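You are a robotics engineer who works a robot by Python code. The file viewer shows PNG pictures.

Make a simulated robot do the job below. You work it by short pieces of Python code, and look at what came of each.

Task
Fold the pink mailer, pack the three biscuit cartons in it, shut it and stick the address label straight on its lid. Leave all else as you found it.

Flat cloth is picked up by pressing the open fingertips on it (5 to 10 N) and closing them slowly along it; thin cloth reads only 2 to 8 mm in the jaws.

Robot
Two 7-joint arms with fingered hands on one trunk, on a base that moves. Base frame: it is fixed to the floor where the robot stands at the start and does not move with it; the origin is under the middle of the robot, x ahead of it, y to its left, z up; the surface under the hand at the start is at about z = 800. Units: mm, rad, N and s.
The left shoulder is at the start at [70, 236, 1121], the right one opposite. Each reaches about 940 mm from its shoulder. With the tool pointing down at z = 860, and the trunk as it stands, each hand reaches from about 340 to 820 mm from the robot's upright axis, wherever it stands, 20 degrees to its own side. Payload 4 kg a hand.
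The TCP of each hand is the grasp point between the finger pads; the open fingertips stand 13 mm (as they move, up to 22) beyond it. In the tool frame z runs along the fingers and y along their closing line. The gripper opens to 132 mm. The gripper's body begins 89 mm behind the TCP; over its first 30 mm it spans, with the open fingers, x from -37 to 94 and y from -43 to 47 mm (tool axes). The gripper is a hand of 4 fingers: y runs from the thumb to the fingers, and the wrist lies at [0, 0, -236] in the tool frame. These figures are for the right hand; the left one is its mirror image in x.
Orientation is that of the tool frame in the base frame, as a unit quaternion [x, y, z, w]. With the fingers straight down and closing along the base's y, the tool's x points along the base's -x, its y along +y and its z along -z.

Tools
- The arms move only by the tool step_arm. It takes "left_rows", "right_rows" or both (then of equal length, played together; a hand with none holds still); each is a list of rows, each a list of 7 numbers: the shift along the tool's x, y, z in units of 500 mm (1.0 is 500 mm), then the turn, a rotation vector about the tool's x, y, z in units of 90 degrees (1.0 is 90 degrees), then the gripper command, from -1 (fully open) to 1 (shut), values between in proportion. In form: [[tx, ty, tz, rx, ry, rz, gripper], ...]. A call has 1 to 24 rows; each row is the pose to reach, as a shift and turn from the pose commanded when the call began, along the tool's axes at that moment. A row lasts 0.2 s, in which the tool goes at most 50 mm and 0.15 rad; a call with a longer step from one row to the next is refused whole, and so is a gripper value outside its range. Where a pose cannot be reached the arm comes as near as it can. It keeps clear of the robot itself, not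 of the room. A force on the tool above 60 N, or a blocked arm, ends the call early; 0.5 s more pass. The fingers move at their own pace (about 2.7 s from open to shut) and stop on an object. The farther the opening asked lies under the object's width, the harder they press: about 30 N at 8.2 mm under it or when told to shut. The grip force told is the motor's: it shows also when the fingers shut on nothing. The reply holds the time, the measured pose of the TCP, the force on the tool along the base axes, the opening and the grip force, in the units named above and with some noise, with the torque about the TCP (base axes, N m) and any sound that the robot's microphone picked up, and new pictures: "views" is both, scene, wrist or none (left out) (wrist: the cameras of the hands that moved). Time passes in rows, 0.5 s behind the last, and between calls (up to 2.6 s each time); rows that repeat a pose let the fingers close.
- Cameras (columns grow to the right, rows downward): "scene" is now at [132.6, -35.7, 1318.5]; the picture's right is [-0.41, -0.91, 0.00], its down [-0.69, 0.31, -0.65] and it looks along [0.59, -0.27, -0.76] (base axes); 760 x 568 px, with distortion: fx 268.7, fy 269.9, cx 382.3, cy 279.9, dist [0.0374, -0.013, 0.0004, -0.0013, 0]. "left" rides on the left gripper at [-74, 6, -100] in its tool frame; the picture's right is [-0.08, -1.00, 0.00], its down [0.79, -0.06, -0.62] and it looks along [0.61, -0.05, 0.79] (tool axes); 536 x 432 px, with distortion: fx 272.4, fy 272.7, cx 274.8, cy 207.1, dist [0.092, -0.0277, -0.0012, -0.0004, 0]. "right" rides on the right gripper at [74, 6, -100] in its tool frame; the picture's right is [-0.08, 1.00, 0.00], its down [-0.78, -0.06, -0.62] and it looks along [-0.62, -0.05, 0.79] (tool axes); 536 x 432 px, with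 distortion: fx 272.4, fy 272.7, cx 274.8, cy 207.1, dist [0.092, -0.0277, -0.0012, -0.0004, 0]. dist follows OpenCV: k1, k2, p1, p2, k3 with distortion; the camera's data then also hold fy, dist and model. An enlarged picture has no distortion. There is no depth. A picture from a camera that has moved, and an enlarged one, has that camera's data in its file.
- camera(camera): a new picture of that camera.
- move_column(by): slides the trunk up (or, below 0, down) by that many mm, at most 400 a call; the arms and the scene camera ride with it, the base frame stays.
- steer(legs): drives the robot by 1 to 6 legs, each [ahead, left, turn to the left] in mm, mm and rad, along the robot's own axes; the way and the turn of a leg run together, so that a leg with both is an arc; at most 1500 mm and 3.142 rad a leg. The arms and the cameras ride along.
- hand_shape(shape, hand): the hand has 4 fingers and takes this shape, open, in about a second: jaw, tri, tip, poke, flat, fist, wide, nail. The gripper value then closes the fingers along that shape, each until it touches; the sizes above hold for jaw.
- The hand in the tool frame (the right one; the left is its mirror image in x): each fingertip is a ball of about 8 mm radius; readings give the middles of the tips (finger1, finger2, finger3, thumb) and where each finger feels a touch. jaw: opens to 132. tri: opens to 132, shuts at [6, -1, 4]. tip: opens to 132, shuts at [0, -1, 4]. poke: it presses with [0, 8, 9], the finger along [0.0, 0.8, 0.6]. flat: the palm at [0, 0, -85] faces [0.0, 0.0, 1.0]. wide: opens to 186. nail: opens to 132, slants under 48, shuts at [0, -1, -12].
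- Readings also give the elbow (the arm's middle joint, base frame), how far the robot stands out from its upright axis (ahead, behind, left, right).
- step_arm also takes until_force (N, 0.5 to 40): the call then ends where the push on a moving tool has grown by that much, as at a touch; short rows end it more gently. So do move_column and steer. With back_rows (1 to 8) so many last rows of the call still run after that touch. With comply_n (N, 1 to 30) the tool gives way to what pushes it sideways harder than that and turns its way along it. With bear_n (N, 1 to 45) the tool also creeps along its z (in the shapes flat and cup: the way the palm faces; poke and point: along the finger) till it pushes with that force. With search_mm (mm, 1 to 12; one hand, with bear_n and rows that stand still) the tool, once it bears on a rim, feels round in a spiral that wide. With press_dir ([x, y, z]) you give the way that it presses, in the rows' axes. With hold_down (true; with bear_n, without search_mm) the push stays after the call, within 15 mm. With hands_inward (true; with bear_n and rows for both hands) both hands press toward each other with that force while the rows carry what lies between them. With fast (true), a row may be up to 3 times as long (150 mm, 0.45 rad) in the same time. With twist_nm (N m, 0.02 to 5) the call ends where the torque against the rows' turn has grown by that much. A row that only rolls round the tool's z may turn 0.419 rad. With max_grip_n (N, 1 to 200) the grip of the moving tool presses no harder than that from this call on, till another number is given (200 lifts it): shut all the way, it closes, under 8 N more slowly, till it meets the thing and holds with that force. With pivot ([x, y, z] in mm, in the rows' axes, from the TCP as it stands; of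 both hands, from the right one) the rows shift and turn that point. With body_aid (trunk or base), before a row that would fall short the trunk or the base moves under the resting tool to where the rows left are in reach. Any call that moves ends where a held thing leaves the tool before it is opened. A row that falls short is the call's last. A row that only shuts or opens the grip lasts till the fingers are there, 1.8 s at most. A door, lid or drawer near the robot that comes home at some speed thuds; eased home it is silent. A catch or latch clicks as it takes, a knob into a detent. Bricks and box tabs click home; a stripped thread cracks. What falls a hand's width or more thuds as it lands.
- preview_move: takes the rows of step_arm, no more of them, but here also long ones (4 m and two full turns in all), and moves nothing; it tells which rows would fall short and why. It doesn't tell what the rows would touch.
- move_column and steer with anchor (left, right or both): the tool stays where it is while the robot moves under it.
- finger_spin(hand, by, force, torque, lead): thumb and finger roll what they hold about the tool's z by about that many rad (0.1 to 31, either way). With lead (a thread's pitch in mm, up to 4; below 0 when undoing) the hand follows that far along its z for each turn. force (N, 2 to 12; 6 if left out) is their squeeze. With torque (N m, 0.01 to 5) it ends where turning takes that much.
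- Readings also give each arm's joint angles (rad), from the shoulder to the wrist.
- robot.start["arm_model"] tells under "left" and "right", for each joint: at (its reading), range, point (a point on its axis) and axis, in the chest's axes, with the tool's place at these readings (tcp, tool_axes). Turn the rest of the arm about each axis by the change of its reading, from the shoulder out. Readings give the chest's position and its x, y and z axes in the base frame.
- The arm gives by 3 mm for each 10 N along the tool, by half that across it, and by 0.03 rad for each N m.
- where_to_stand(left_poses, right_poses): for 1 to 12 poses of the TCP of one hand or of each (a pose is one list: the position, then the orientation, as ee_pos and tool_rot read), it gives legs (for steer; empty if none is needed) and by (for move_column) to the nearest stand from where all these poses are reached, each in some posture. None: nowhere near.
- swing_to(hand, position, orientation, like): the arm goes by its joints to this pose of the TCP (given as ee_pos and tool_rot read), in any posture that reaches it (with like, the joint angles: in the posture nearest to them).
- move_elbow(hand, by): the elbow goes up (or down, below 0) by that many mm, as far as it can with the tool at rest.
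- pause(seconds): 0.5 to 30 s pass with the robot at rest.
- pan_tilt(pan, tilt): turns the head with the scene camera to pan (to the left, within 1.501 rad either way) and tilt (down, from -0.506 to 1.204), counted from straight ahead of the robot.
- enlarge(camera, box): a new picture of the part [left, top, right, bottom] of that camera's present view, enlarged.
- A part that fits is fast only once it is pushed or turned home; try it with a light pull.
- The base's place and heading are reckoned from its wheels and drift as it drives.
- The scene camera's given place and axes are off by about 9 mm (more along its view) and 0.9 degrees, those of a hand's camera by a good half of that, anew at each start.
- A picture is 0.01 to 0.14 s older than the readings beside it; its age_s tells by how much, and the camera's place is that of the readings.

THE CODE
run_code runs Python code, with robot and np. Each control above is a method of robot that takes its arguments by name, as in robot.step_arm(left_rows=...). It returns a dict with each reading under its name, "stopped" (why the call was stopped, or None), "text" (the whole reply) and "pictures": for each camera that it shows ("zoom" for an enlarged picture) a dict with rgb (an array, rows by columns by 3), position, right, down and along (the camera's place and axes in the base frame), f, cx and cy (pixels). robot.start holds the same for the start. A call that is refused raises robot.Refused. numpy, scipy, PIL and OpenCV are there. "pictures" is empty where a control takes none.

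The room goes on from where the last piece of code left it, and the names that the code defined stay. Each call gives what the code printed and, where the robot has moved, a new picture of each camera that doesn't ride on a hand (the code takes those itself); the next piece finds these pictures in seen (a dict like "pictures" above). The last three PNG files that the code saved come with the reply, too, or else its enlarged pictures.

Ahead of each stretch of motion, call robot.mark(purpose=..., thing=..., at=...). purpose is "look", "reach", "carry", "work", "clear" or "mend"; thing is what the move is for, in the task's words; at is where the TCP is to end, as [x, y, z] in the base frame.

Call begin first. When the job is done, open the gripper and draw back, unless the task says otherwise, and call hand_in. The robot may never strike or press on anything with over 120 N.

Request:
begin()

```text
The code runs in /workdir/runs/start0.
clock: 0.0
left_ee_pos: [471.8, 111.2, 1025.5]
left_tool_rot: [0.0, 1.0, 0.0, -0.001]
left_contact_force: [0.7, -0.6, 0.7]
left_moment: [0.0, 0.0, 0.01]
left_finger_gap: 131.9
left_finger_force: 0.0
left_shape: jaw
left_fingertips: [[-23.3, 73.6, 5.7], [0.4, 73.7, 4.8], [22.9, 73.8, 4.7], [0.1, -75.7, 4.1]]
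left_joint angles: [2.304, 0.459, -1.845, 1.855, -1.461, 0.641, -1.799]
left_elbow: [316.6, 363.4, 1333.0]
right_ee_pos: [448.4, -318.0, 1079.7]
right_tool_rot: [0.0, 1.0, 0.0, -0.001]
right_contact_force: [0.4, 0.0, 0.8]
right_moment: [-0.02, 0.0, 0.0]
right_finger_gap: 131.7
right_finger_force: 0.0
right_shape: jaw
right_fingertips: [[22.9, 73.7, 5.3], [0.0, 73.5, 4.9], [-22.6, 74.2, 5.7], [-0.7, -75.1, 3.4]]
right_joint angles: [-0.187, 2.557, 0.445, 1.934, -1.187, 0.908, 0.887]
right_elbow: [154.7, -414.4, 1406.8]
trunk travel left (down, up): [-600.0, 340.0]
robot x, y, heading: [0.8, -0.2, 0.001]
stands out: [573.0, 288.0, 431.0, 499.0]
chest position: [3.6, -1.3, 1120.4]
chest axes: [[1.0, 0.0, -0.003], [0.0, 1.0, 0.0006], [0.003, -0.0006, 1.0]]
head pan, tilt: [-0.419, 0.859]
at 0 s; pictures: scene
```

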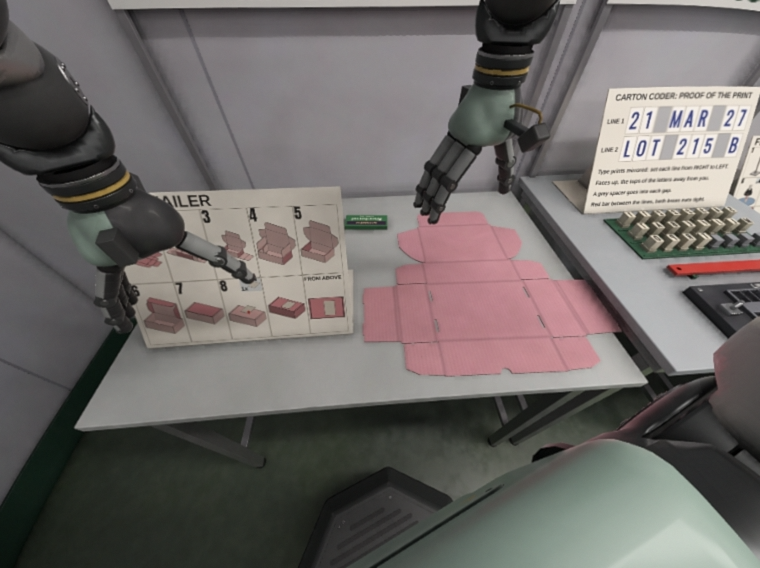

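```python
from PIL import Image
import os
print(robot.start.keys())
print({k:v for k,v in robot.start['pictures']['scene'].items() if k!='rgb'})
print(robot.start['arm_model'])
def save(p,name):
    Image.fromarray(p['rgb']).save(name)
r=robot.enlarge(camera='scene',box=[120,180,370,360]); save(r['pictures']['zoom'],'a.png'); print(r['text'])
r=robot.enlarge(camera='scene',box=[340,190,640,400]); save(r['pictures']['zoom'],'b.png')
print({k:v for k,v in r['pictures']['zoom'].items() if k!='rgb'}, r['pictures']['zoom']['rgb'].shape)
```

```text
dict_keys(['stopped', 'text', 'clock', 'left_ee_pos', 'left_tool_rot', 'left_contact_force', 'left_moment', 'left_finger_gap', 'left_finger_force', 'left_shape', 'left_fingertips', 'left_joint angles', 'left_elbow', 'right_ee_pos', 'right_tool_rot', 'right_contact_force', 'right_moment', 'right_finger_gap', 'right_finger_force', 'right_shape', 'right_fingertips', 'right_joint angles', 'right_elbow', 'trunk travel left (down, up)', 'robot x, y, heading', 'stands out', 'chest position', 'chest axes', 'head pan, tilt', 'pictures', 'arm_model'])
{'position': array([ 132.6,  -35.7, 1318.5]), 'right': array([-4.064e-01, -9.137e-01,  7.000e-04]), 'down': array([-0.6935,  0.3079, -0.6514]), 'along': array([ 0.595 , -0.2652, -0.7587]), 'f': 268.7, 'cx': 382.3, 'cy': 279.9, 'fy': 269.9, 'dist': array([ 0.0374, -0.013 ,  0.0004, -0.0013,  0.    ]), 'model': 'radial', 'age_s': 0.048}
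{'left': {'at': [2.30383, 0.4585, -1.84464, 1.85546, -1.46049, 0.64106, -1.80013], 'range': [[-1.15192, 2.96706], [-0.40143, 2.56563], [-2.56563, 2.56563], [0.03491, 2.51327], [-1.46608, 1.46608], [-2.00713, 2.00713], [-3.00197, 3.00197]], 'point': [[66.7, 162.9, 0.4], [66.7, 236.1, 0.3], [135.9, 282.3, 63.1], [313.1, 362.9, 212.1], [419.0, 101.6, 206.8], [465.0, 112.3, 144.1], [465.2, 112.2, 89.1]], 'axis': [[0.0, -1.0, 0.0006], [-0.6714, 0.0004, 0.7411], [-0.6646, -0.4429, -0.6018], [0.5577, 0.242, -0.794], [-0.7775, -0.1827, -0.6018], [-0.2275, 0.9738, -0.0017], [-0.0049, 0.0006, 1.0]], 'slides': [False, False, False, False, False, False, False], 'tcp': [466.1, 112.1, -92.2], 'tool_axes': [[-1.0, -0.0001, -0.0049], [-0.0001, 1.0, -0.0006], [0.0049, -0.0006, -1.0]]}, 'right': {'at': [-0.18727, 2.55656, 0.44506, 1.93348, -1.18613, 0.90757, 0.88698], 'range': [[-1.15192, 2.96706], [-0.40143, 2.56563], [-2.56563, 2.56563], [0.03491, 2.51327], [-1.46608, 1.46608], [-2.00713, 2.00713], [-3.00197, 3.00197]], 'point': [[66.7, -161.6, 0.6], [66.7, -234.9, 0.6], [82.6, -292.4, 86.0], [149.0, -415.3, 287.5], [392.5, -278.6, 248.7], [440.6, -317.7, 200.6], [440.9, -317.8, 145.6]], 'axis': [[0.0, -1.0, 0.0006], [-0.9831, 0.0001, 0.1833], [0.1528, -0.5518, 0.8199], [-0.3318, 0.7528, 0.5685], [0.4731, -0.3885, 0.7907], [0.6319, 0.775, 0.0027], [0.005, -0.0006, -1.0]], 'slides': [False, False, False, False, False, False, False], 'tcp': [441.8, -317.9, -35.7], 'tool_axes': [[-1.0, 0.0002, -0.005], [0.0002, 1.0, -0.0006], [0.005, -0.0006, -1.0]]}}
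3.12 times; it has an f, cx and cy of its own
{'position': array([ 132.6,  -35.7, 1318.5]), 'right': array([-4.064e-01, -9.137e-01,  7.000e-04]), 'down': array([-0.6935,  0.3079, -0.6514]), 'along': array([ 0.595 , -0.2652, -0.7587]), 'f': 692.1, 'cx': 108.7, 'cy': 246.1, 'age_s': 0.048} (568, 760, 3)
at 0 s; pictures: a.png, b.png
```

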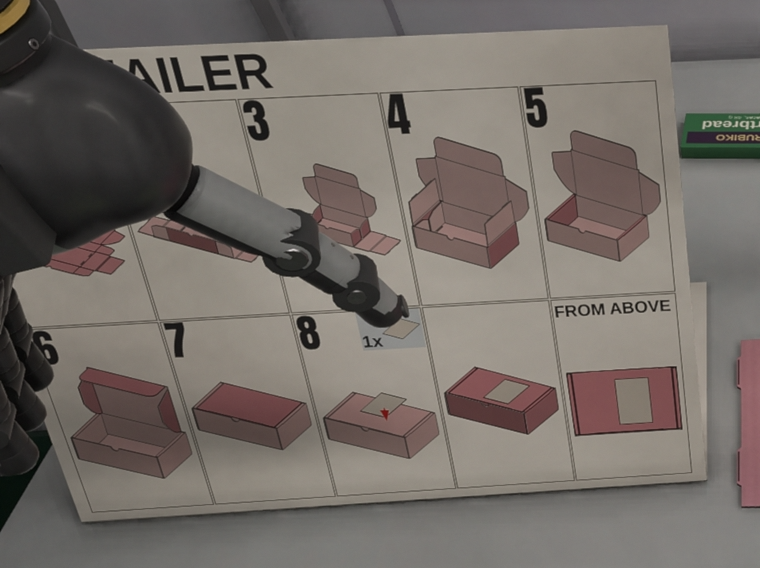

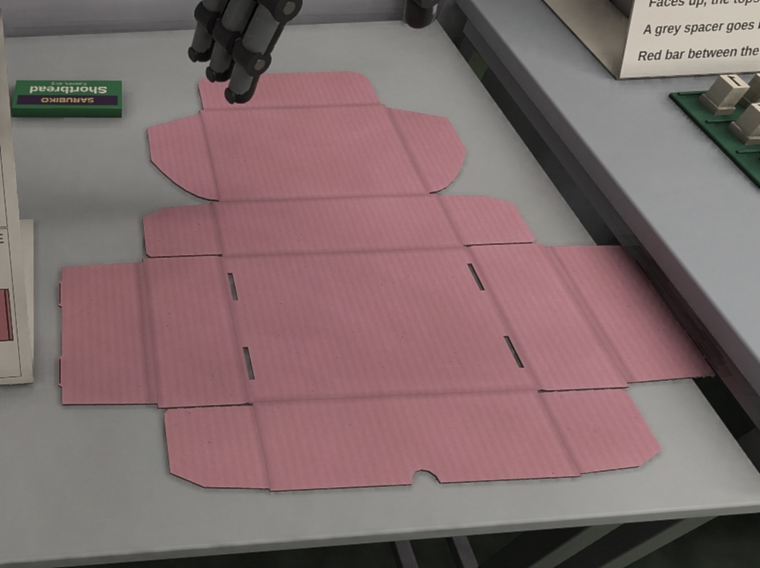

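```python
r=robot.camera(camera='left'); L0=r['pictures']['left']; Image.fromarray(L0['rgb']).resize((1072,864),Image.LANCZOS).save('a.png')
print({k:v for k,v in L0.items() if k!='rgb'})
r=robot.camera(camera='right'); R0=r['pictures']['right']; Image.fromarray(R0['rgb']).resize((1072,864),Image.LANCZOS).save('b.png')
print({k:v for k,v in R0.items() if k!='rgb'})
r=robot.camera(camera='scene'); S0=r['pictures']['scene']; Image.fromarray(S0['rgb']).resize((1520,1136),Image.LANCZOS).save('c.png')
```

```text
{'position': array([ 545.7,  116.4, 1124.4]), 'right': array([ 7.680e-02, -9.971e-01,  3.000e-04]), 'down': array([-0.7851, -0.0603,  0.6164]), 'along': array([-0.6145, -0.0475, -0.7875]), 'f': 272.4, 'cx': 274.8, 'cy': 207.1, 'fy': 272.7, 'dist': array([ 0.092 , -0.0277, -0.0012, -0.0004,  0.    ]), 'model': 'radial', 'age_s': 0.047}
{'position': array([ 376.2, -311.5, 1184.1]), 'right': array([ 7.610e-02,  9.971e-01, -2.000e-04]), 'down': array([ 0.7857, -0.0599,  0.6157]), 'along': array([ 0.6139, -0.0471, -0.788 ]), 'f': 272.4, 'cx': 274.8, 'cy': 207.1, 'fy': 272.7, 'dist': array([ 0.092 , -0.0277, -0.0012, -0.0004,  0.    ]), 'model': 'radial', 'age_s': 0.039}
at 0 s; pictures: a.png, b.png, c.png
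```

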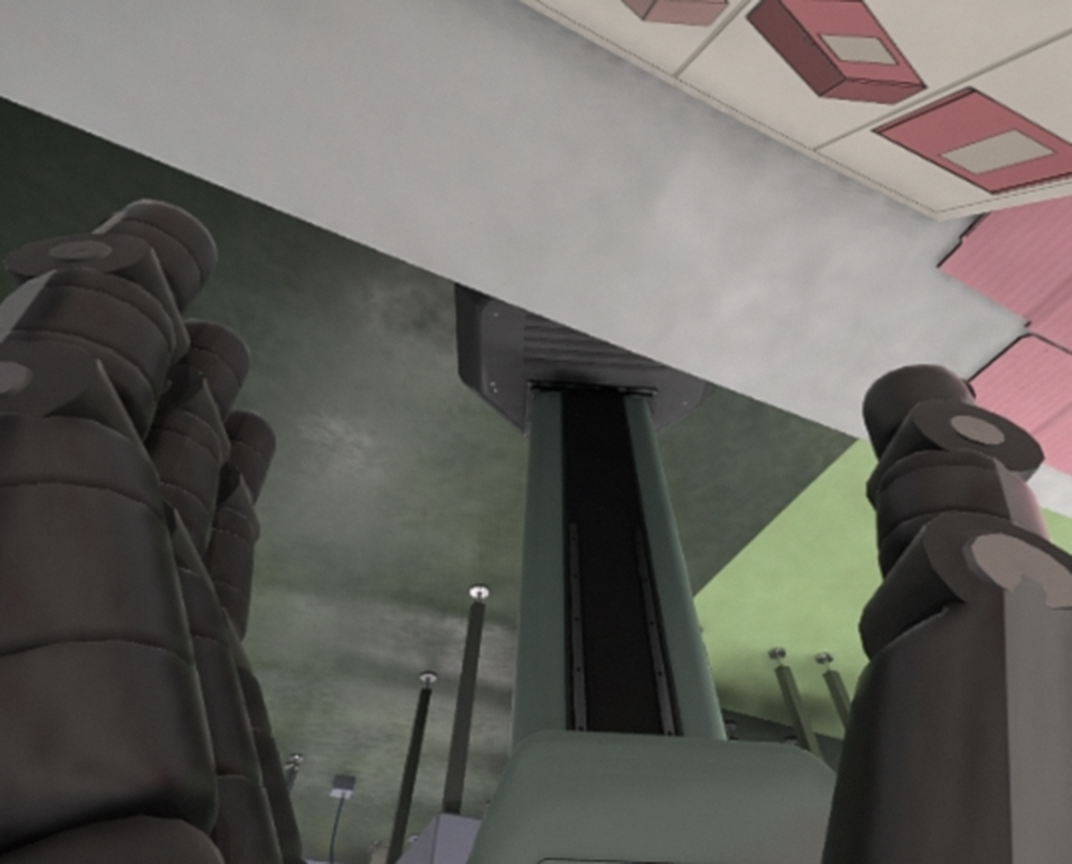

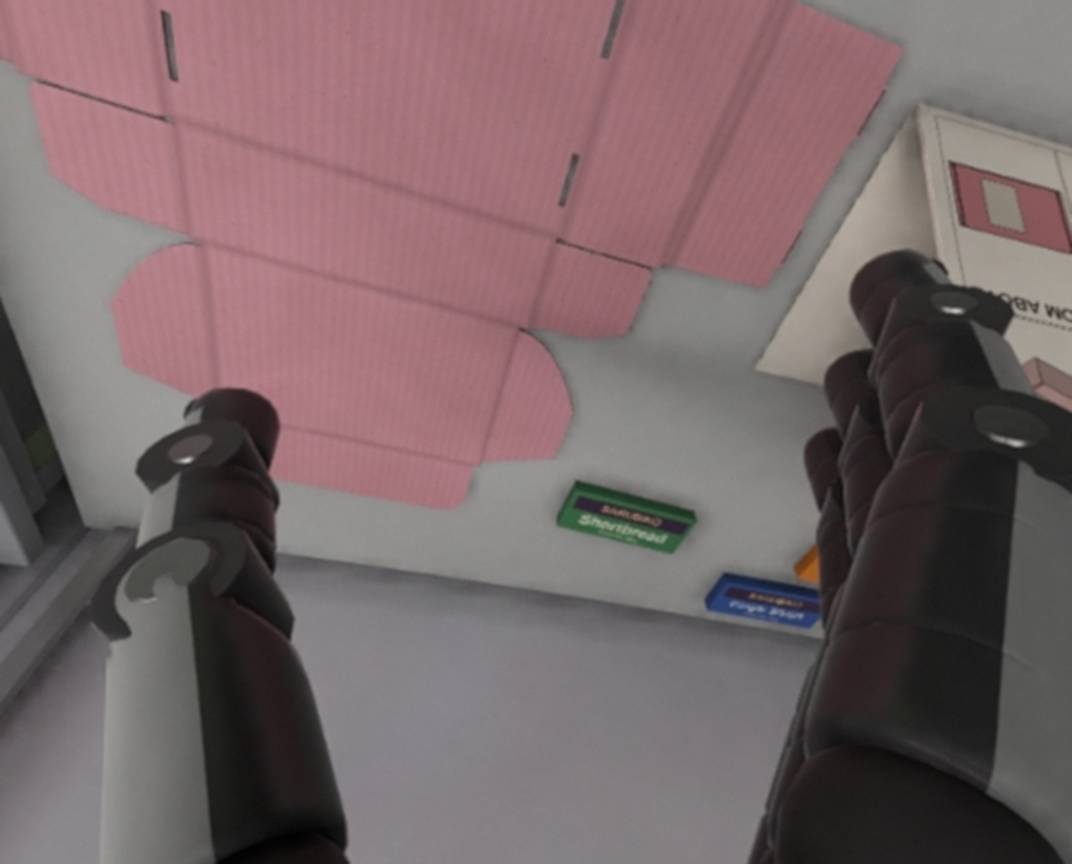

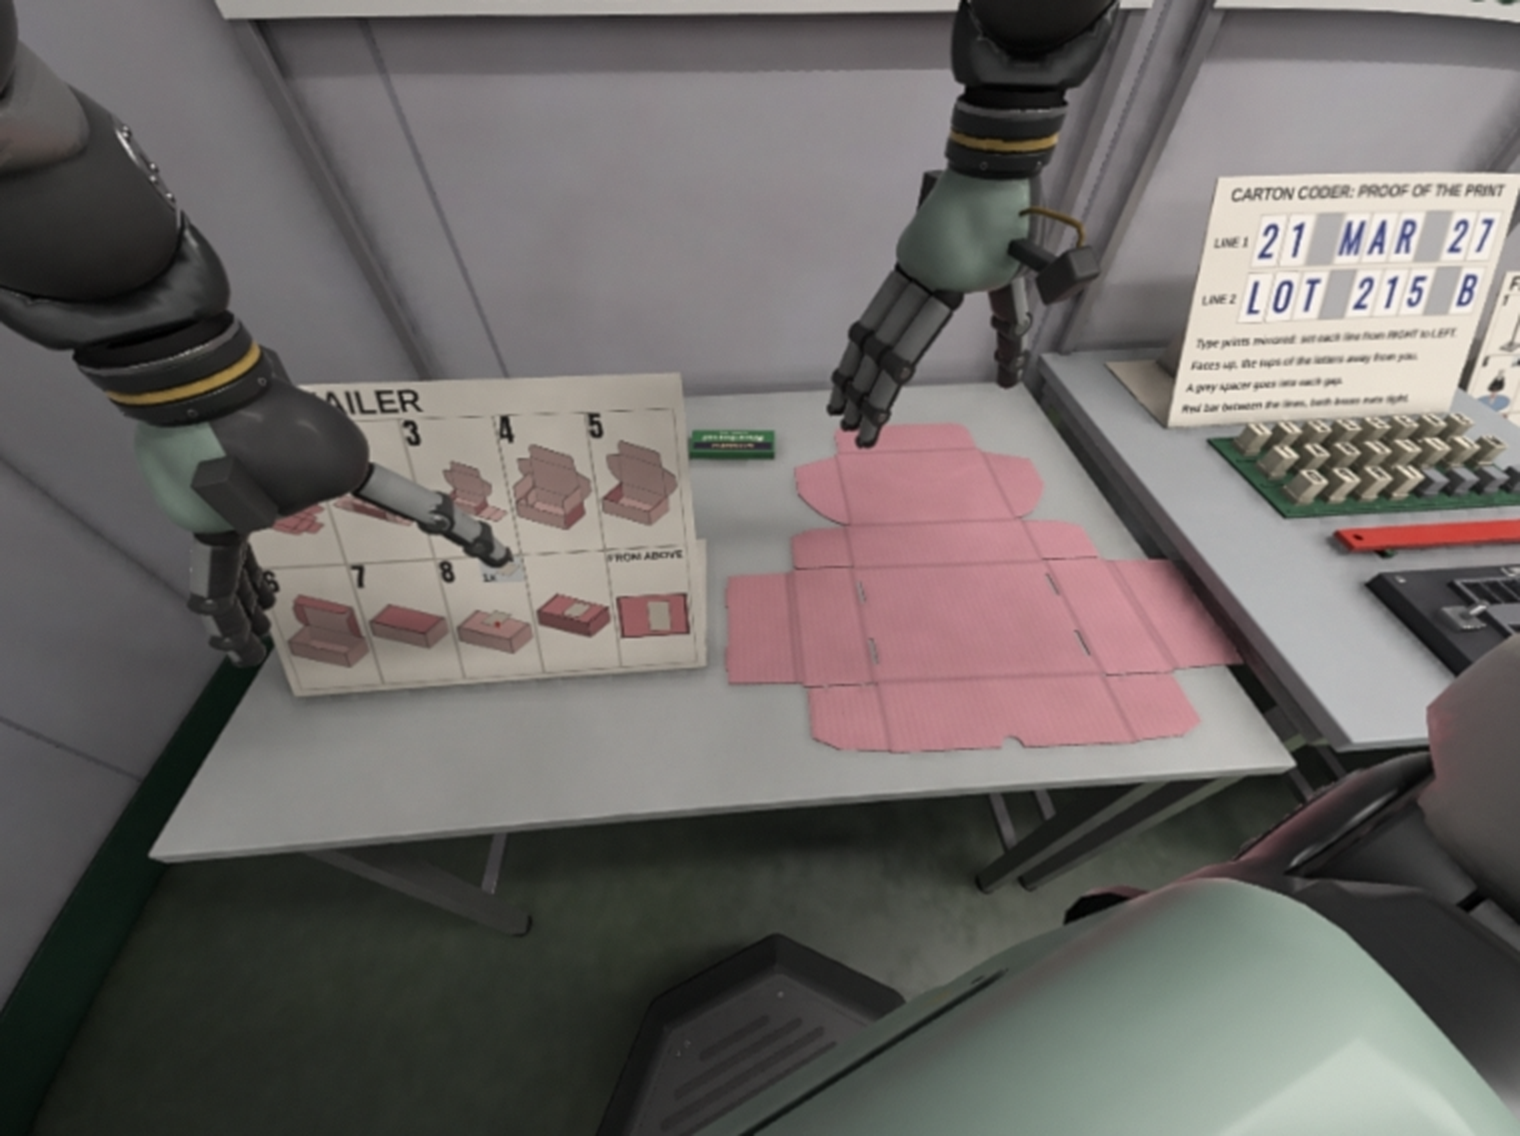

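```python
import cv2
from scipy.spatial.transform import Rotation as Rot
from PIL import ImageDraw
np.set_printoptions(precision=1,suppress=True,linewidth=160)
def Kd(p):
    K=np.array([[p['f'],0,p['cx']],[0,p.get('fy',p['f']),p['cy']],[0,0,1.]])
    d=np.array(p['dist'],float) if 'dist' in p and p['dist'] is not None else np.zeros(5)
    return K,d
def Rc(p):
    R=np.array([p['right'],p['down'],p['along']],float)
    u,s,vt=np.linalg.svd(R); return u@vt
def proj(p,X):
    X=np.atleast_2d(np.array(X,float)); K,d=Kd(p)
    Xc=(X-p['position'])@Rc(p).T
    x=Xc[:,0]/Xc[:,2]; y=Xc[:,1]/Xc[:,2]; r2=x*x+y*y
    r2c=np.minimum(r2,3.5)
    k=1+d[0]*r2c+d[1]*r2c**2+d[4]*r2c**3
    xd=x*k+2*d[2]*x*y+d[3]*(r2+2*x*x); yd=y*k+d[2]*(r2+2*y*y)+2*d[3]*x*y
    uv=np.c_[K[0,0]*xd+K[0,2],K[1,1]*yd+K[1,2]]
    uv[Xc[:,2]<=1]=-1e4
    return uv
def ray(p,uv):
    K,d=Kd(p); uv=np.atleast_2d(np.array(uv,float))
    xd=(uv[:,0]-K[0,2])/K[0,0]; yd=(uv[:,1]-K[1,2])/K[1,1]
    x,y=xd.copy(),yd.copy()
    for i in range(30):
        r2=x*x+y*y; k=1+d[0]*r2+d[1]*r2**2+d[4]*r2**3
        x=(xd-(2*d[2]*x*y+d[3]*(r2+2*x*x)))/k; y=(yd-(d[2]*(r2+2*y*y)+2*d[3]*x*y))/k
    v=np.c_[x,y,np.ones(len(x))]@Rc(p)
    return v/np.linalg.norm(v,axis=1)[:,None]
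def onz(p,uv,z):
    v=ray(p,uv); t=(z-p['position'][2])/v[:,2]
    return p['position']+v*t[:,None]
def tri(obs):
    A=np.zeros((3,3));b=np.zeros(3)
    for p,uv in obs:
        v=ray(p,uv)[0]; M=np.eye(3)-np.outer(v,v); A+=M; b+=M@p['position']
    X=np.linalg.solve(A,b)
    res=[np.linalg.norm(np.cross(X-p['position'],ray(p,uv)[0])) for p,uv in obs]
    return X,np.array(res)
def ortho(p,z,xr,yr,s=1.0,org=(0,0),ang=0.0,grid=50):
    # picture: up = +x', left = +y'
    xs=np.arange(xr[1],xr[0],-1/s); ys=np.arange(yr[1],yr[0],-1/s)
    Xg,Yg=np.meshgrid(xs,ys,indexing='ij')
    c,sn=np.cos(ang),np.sin(ang)
    X=np.c_[org[0]+c*Xg.ravel()-sn*Yg.ravel(),org[1]+sn*Xg.ravel()+c*Yg.ravel(),np.full(Xg.size,z)]
    uv=proj(p,X).astype(np.float32)
    im=cv2.remap(p['rgb'],uv[:,0].reshape(Xg.shape),uv[:,1].reshape(Xg.shape),cv2.INTER_CUBIC)
    im=Image.fromarray(im); dr=ImageDraw.Draw(im,'RGBA')
    if grid:
        for x in np.arange(np.ceil(xr[0]/grid)*grid,xr[1],grid):
            v=(xr[1]-x)*s; dr.line([(0,v),(im.size[0],v)],fill=(0,255,255,70)); dr.text((2,v-11),'%d'%x,fill=(255,255,0,255))
        for y in np.arange(np.ceil(yr[0]/grid)*grid,yr[1],grid):
            u=(yr[1]-y)*s; dr.line([(u,0),(u,im.size[1])],fill=(0,255,255,70)); dr.text((u+2,2),'%d'%y,fill=(255,255,0,255))
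    return im
ortho(S0,800,(0,1000),(-800,500),s=1).save('a.png')
ortho(R0,800,(0,1000),(-800,500),s=1).save('b.png')
ortho(L0,800,(0,1000),(-800,500),s=1).save('c.png')
```

```text
at 0 s; pictures: a.png, b.png, c.png
```

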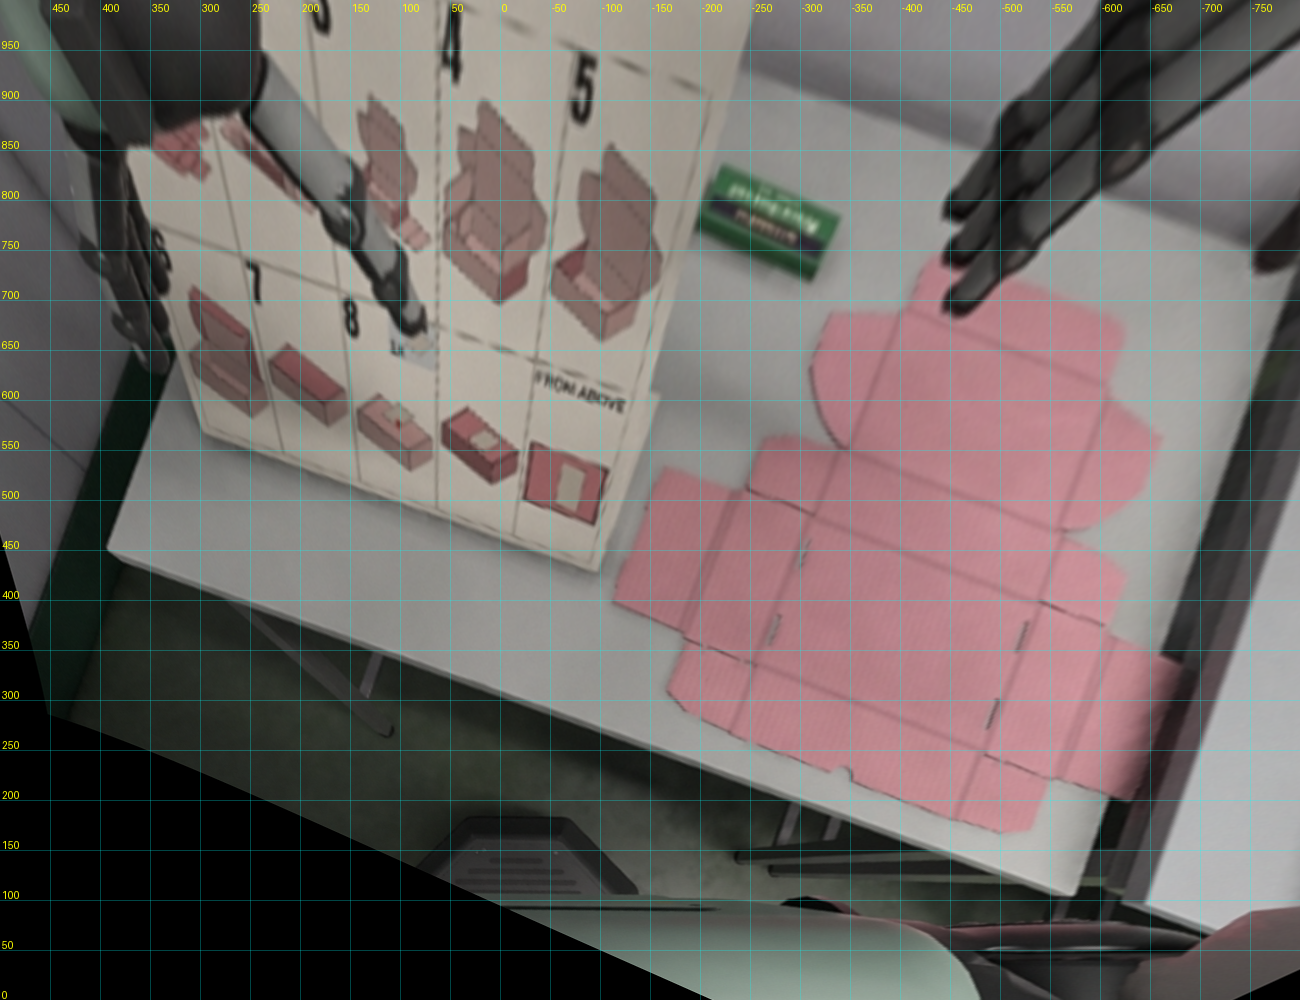

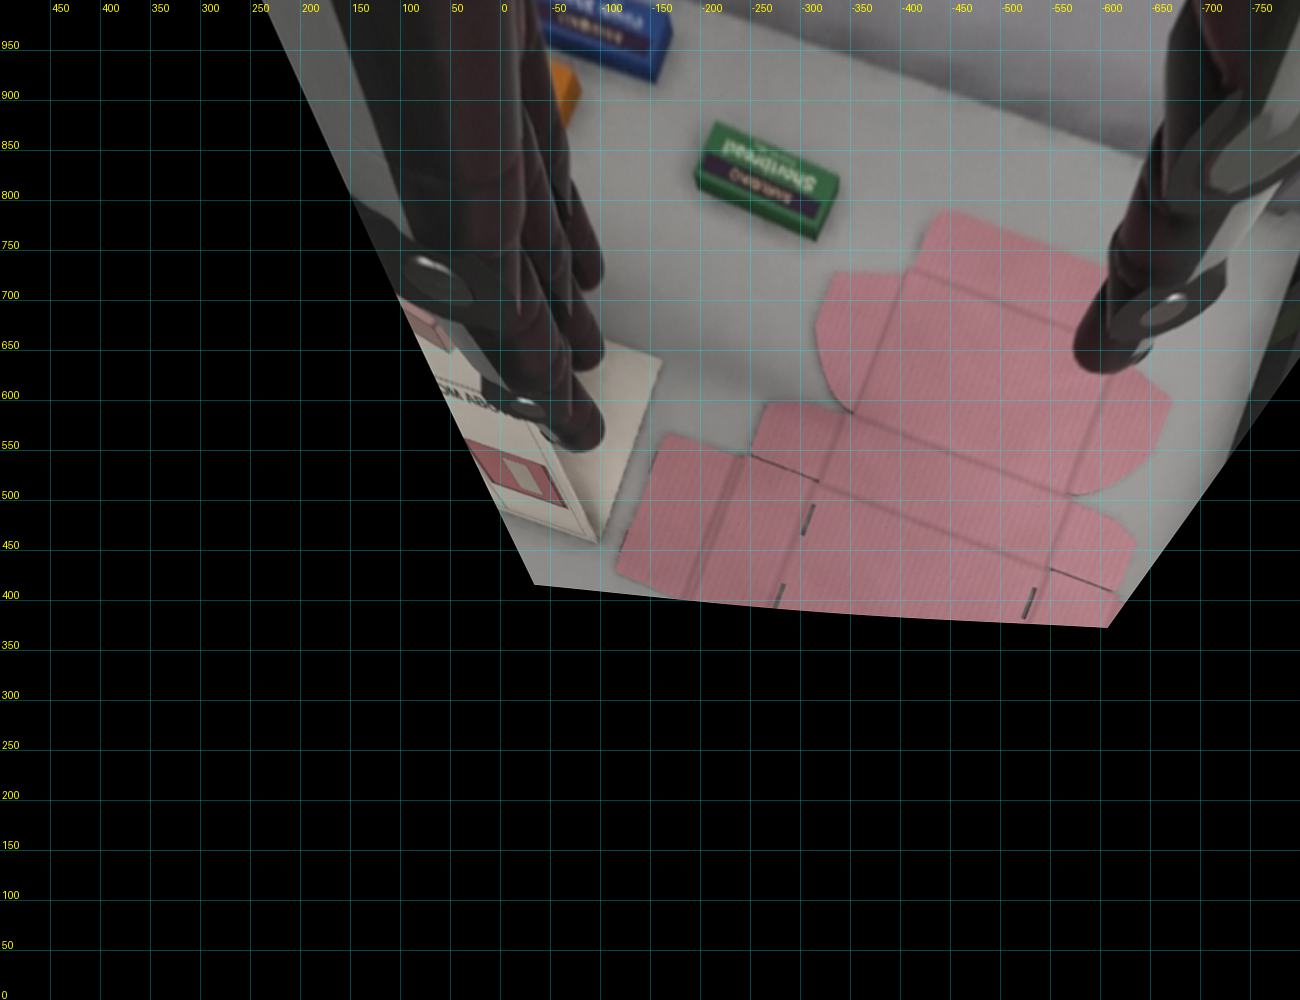

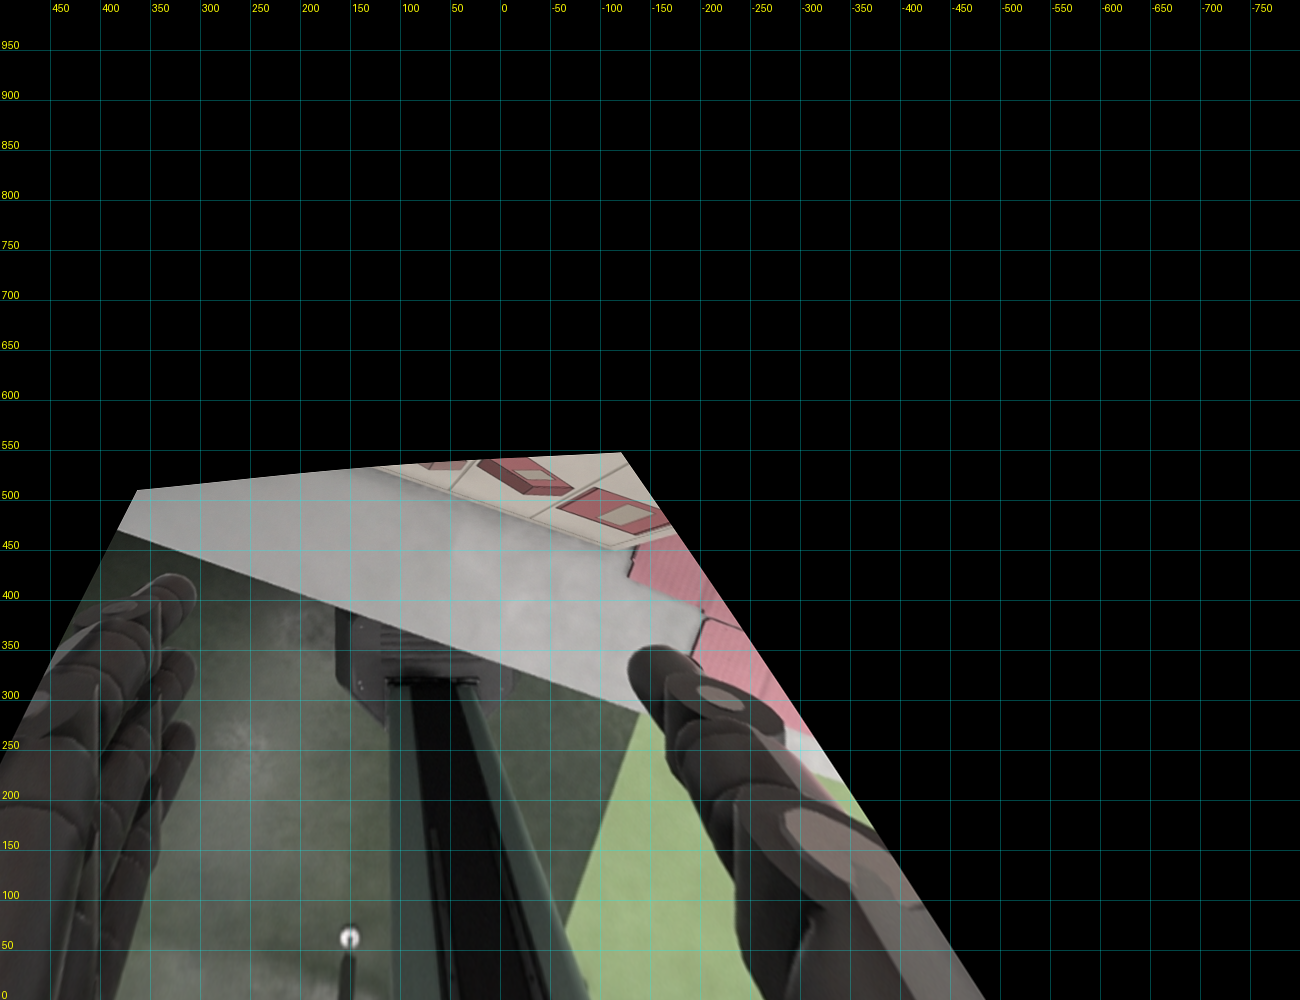

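```python
def zoom(cam,box,name=None):
    p=robot.enlarge(camera=cam,box=[int(round(b)) for b in box])['pictures']['zoom']
    if name: save(p,name)
    return p
Z1=zoom('scene',[350,275,477,390],'a.png')
Z2=zoom('scene',[520,265,660,395],'b.png')
Z3=zoom('right',[260,0,500,190],'c.png')
```

```text
at 0 s; pictures: a.png, b.png, c.png
```

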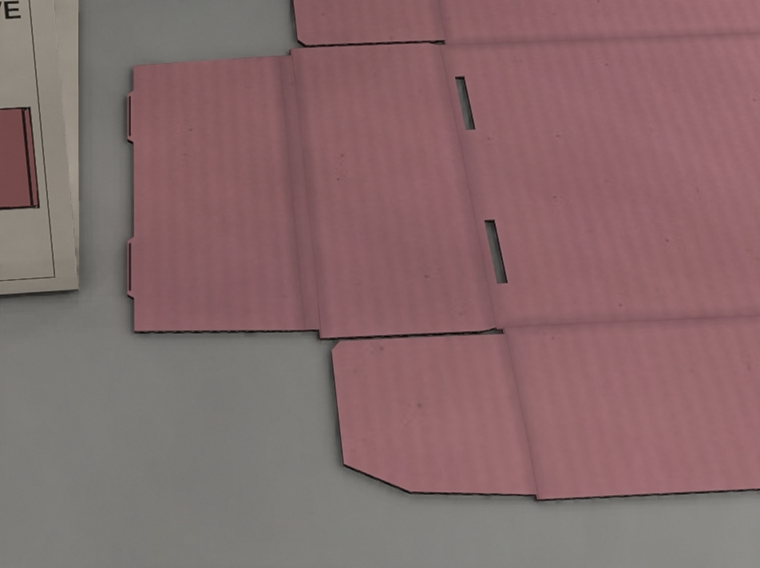

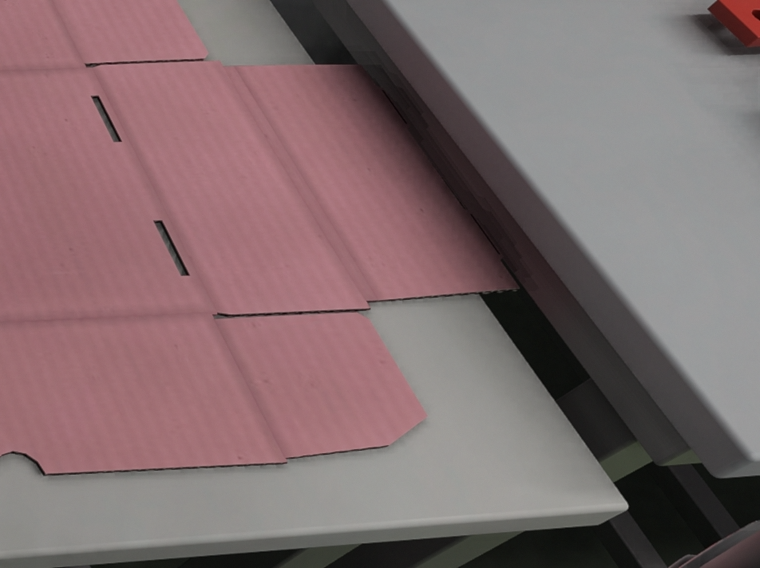

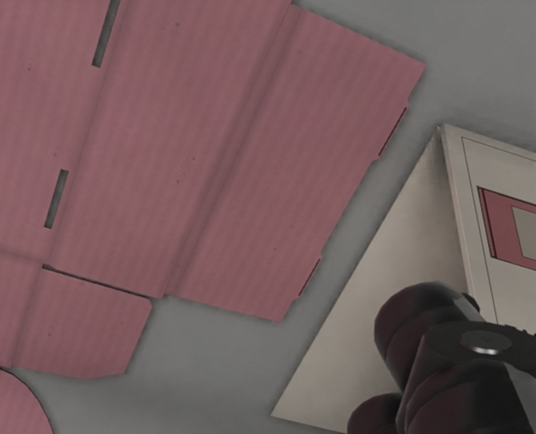

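```python
ZS=zoom('scene',[345,195,635,395])
ZR=zoom('right',[0,0,470,290])
ZSa=zoom('scene',[350,265,510,390]); ZSb=zoom('scene',[480,265,640,390]); ZSc=zoom('scene',[385,195,560,300])
TA=-0.357
ortho(ZS,802,(280,900),(-560,80),s=2,ang=TA).save('a.png')
ortho(ZR,802,(310,930),(-550,90),s=2,ang=TA).save('b.png')
```

```text
at 0 s; pictures: a.png, b.png
```

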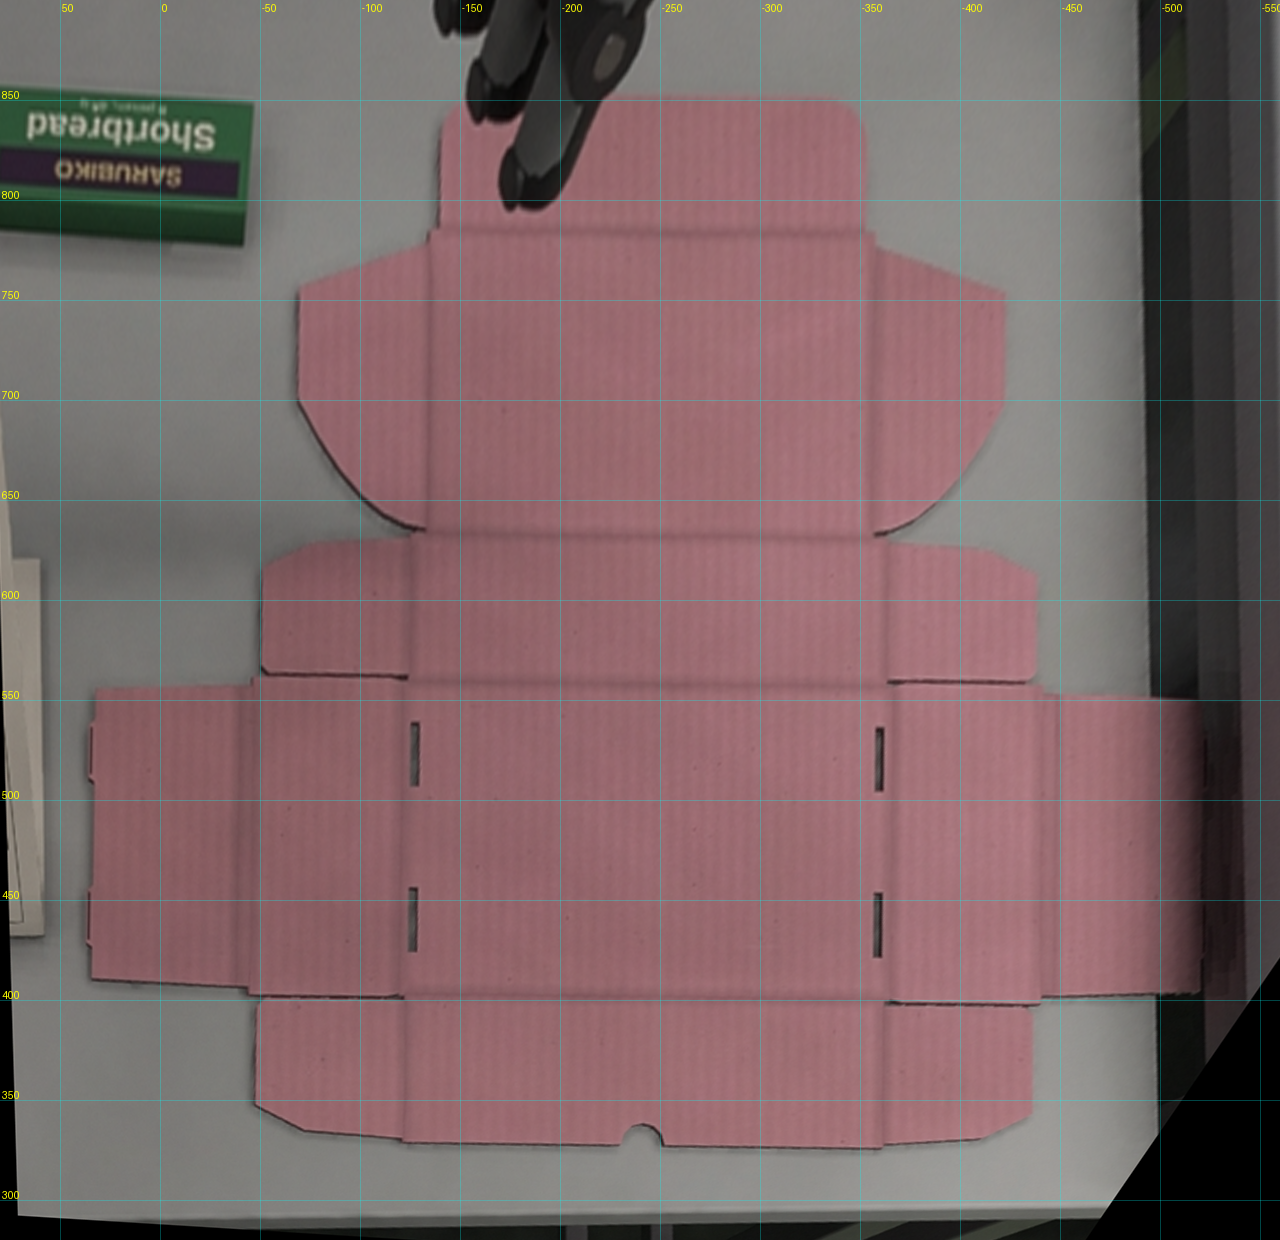

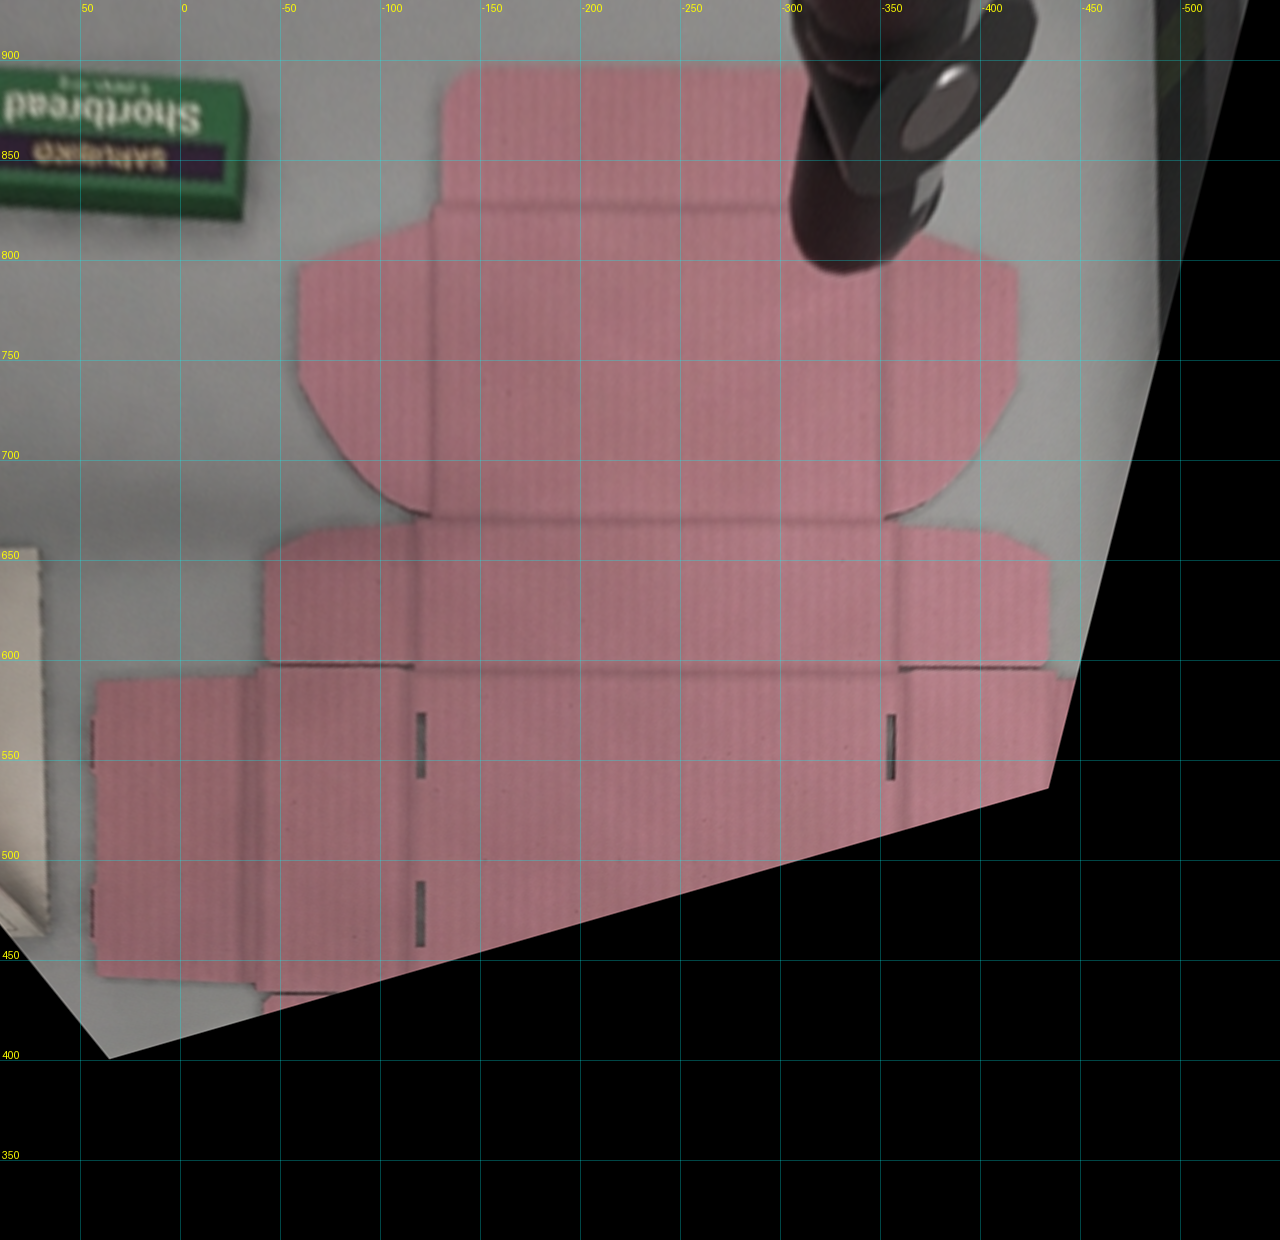

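```python
st=robot.start
def pose(st,h):
    return np.array(st[h+'_ee_pos'],float), Rot.from_quat(st[h+'_tool_rot']).as_matrix()
def tips(st,h):
    p,R=pose(st,h); return p+np.array(st[h+'_fingertips'],float)@R.T
def overlay(p,pts,name,rad=8,scale=1,lines=None):
    im=Image.fromarray(p['rgb']); 
    if scale!=1: im=im.resize((int(im.size[0]*scale),int(im.size[1]*scale)),Image.LANCZOS)
    dr=ImageDraw.Draw(im)
    if pts is not None and len(pts):
      for X in np.atleast_2d(pts):
        u,v=(proj(p,X)[0]+0.5)*scale-0.5; r=rad*p['f']*scale/((X-p['position'])@p['along']) if rad else 2
        r=abs(r)
        dr.ellipse([u-r,v-r,u+r,v+r],outline=(0,255,0))
    for L in (lines or []):
        L=np.array(L,float)
        P=np.vstack([np.linspace(L[i],L[i+1],6) for i in range(len(L)-1)])
        uv=(proj(p,P)+0.5)*scale-0.5
        if (uv>-5000).all(): dr.line([tuple(a) for a in uv],fill=(0,255,255))
    im.save(name)
r=robot.camera(camera='scene'); print(r.keys())
Zr=zoom('scene',[400,140,530,240]); overlay(Zr,tips(st,'right'),'a.png')
Zl=zoom('scene',[90,220,280,360]); overlay(Zl,tips(st,'left'),'b.png')
overlay(R0,tips(st,'right'),'c.png',scale=2)
print(tips(st,'right'),proj(Zr,tips(st,'right')),proj(Zl,tips(st,'left')))
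```

```text
dict_keys(['stopped', 'text', 'taken', 'pictures'])
[[ 425.5 -244.3 1074.4]
 [ 448.4 -244.5 1074.8]
 [ 471.  -243.8 1074. ]
 [ 449.1 -393.1 1076.3]] [[174.  390.9]
 [132.7 345.1]
 [ 91.2 307.1]
 [562.9 225.9]] [[167.1 275.5]
 [155.2 324.3]
 [144.7 375.7]
 [622.2 190.2]]
at 0 s; pictures: a.png, b.png, c.png
```

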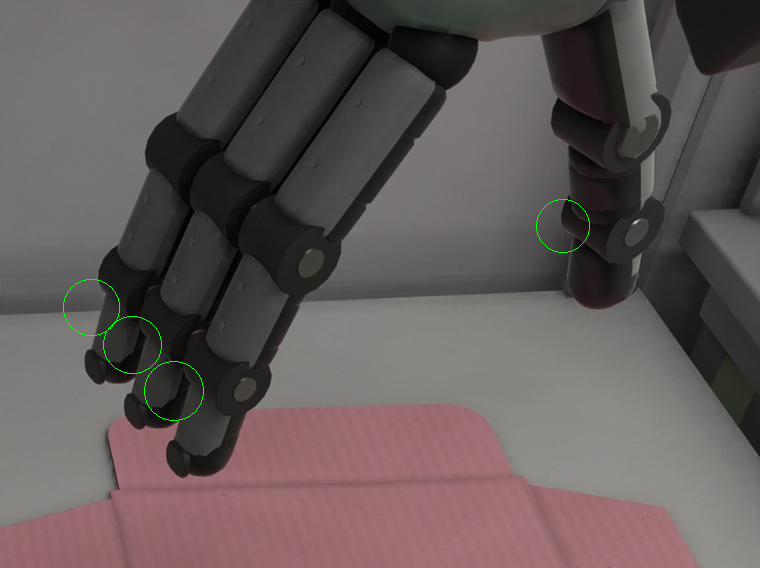

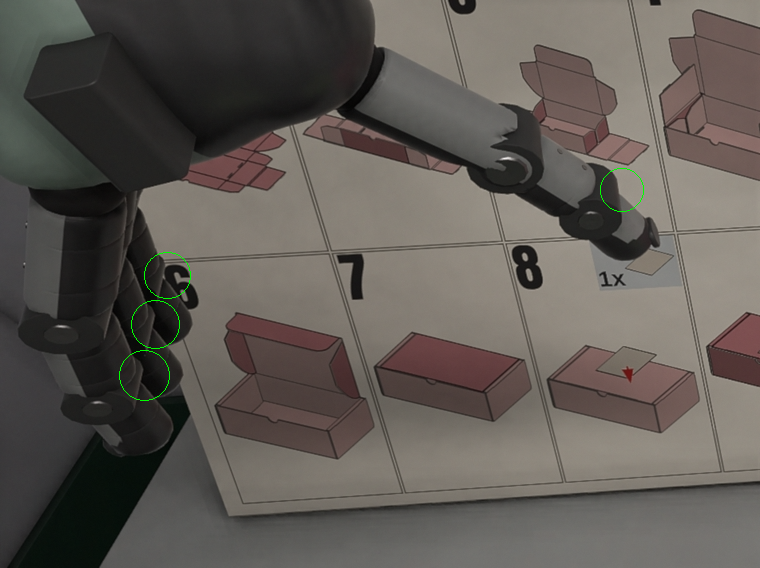

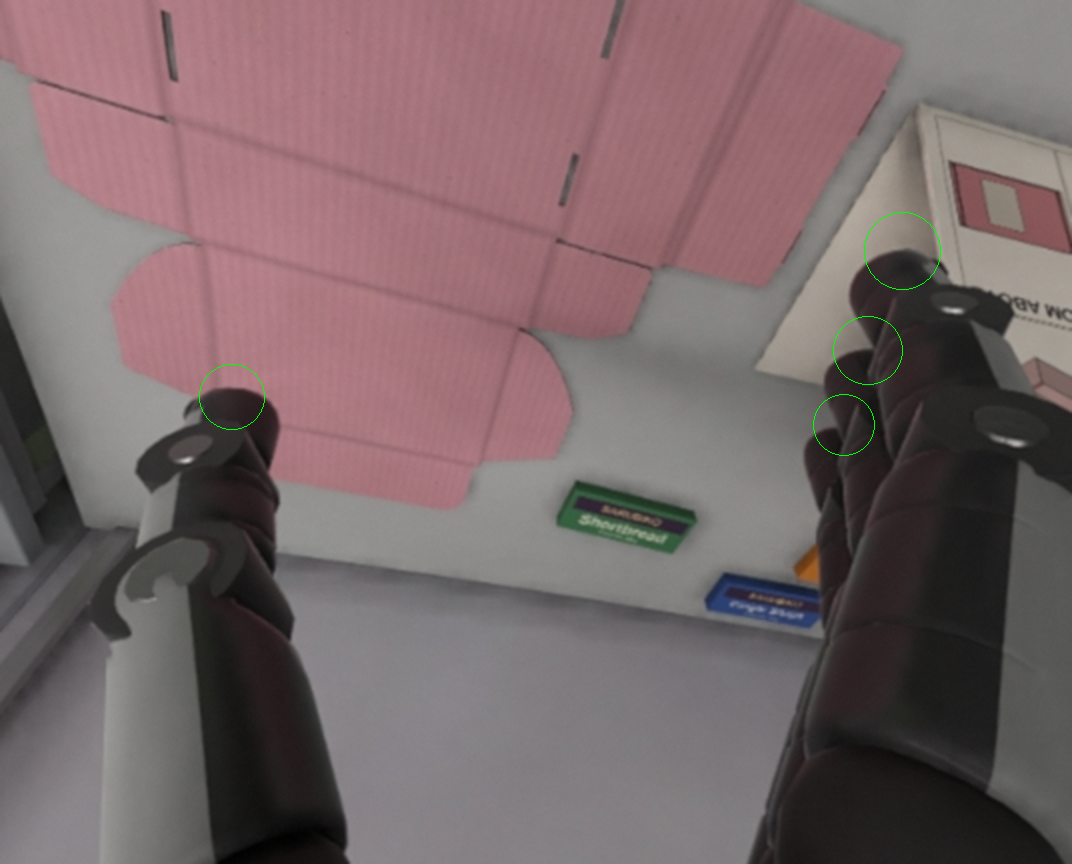

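```python
ZL=zoom('left',[380,60,536,240])
ortho(ZL,802,(330,500),(-90,110),s=4,ang=TA).save('a.png')
overlay(L0,tips(st,'left'),'b.png',scale=2)
Zt=zoom('right',[60,100,500,300]); overlay(Zt,None,'c.png')
print(Zt['f'],Zt['cx'],Zt['cy'],Zt['rgb'].shape)
```

```text
346.8 261.8 225.5 (434, 536, 3)
at 0 s; pictures: a.png, b.png, c.png
```

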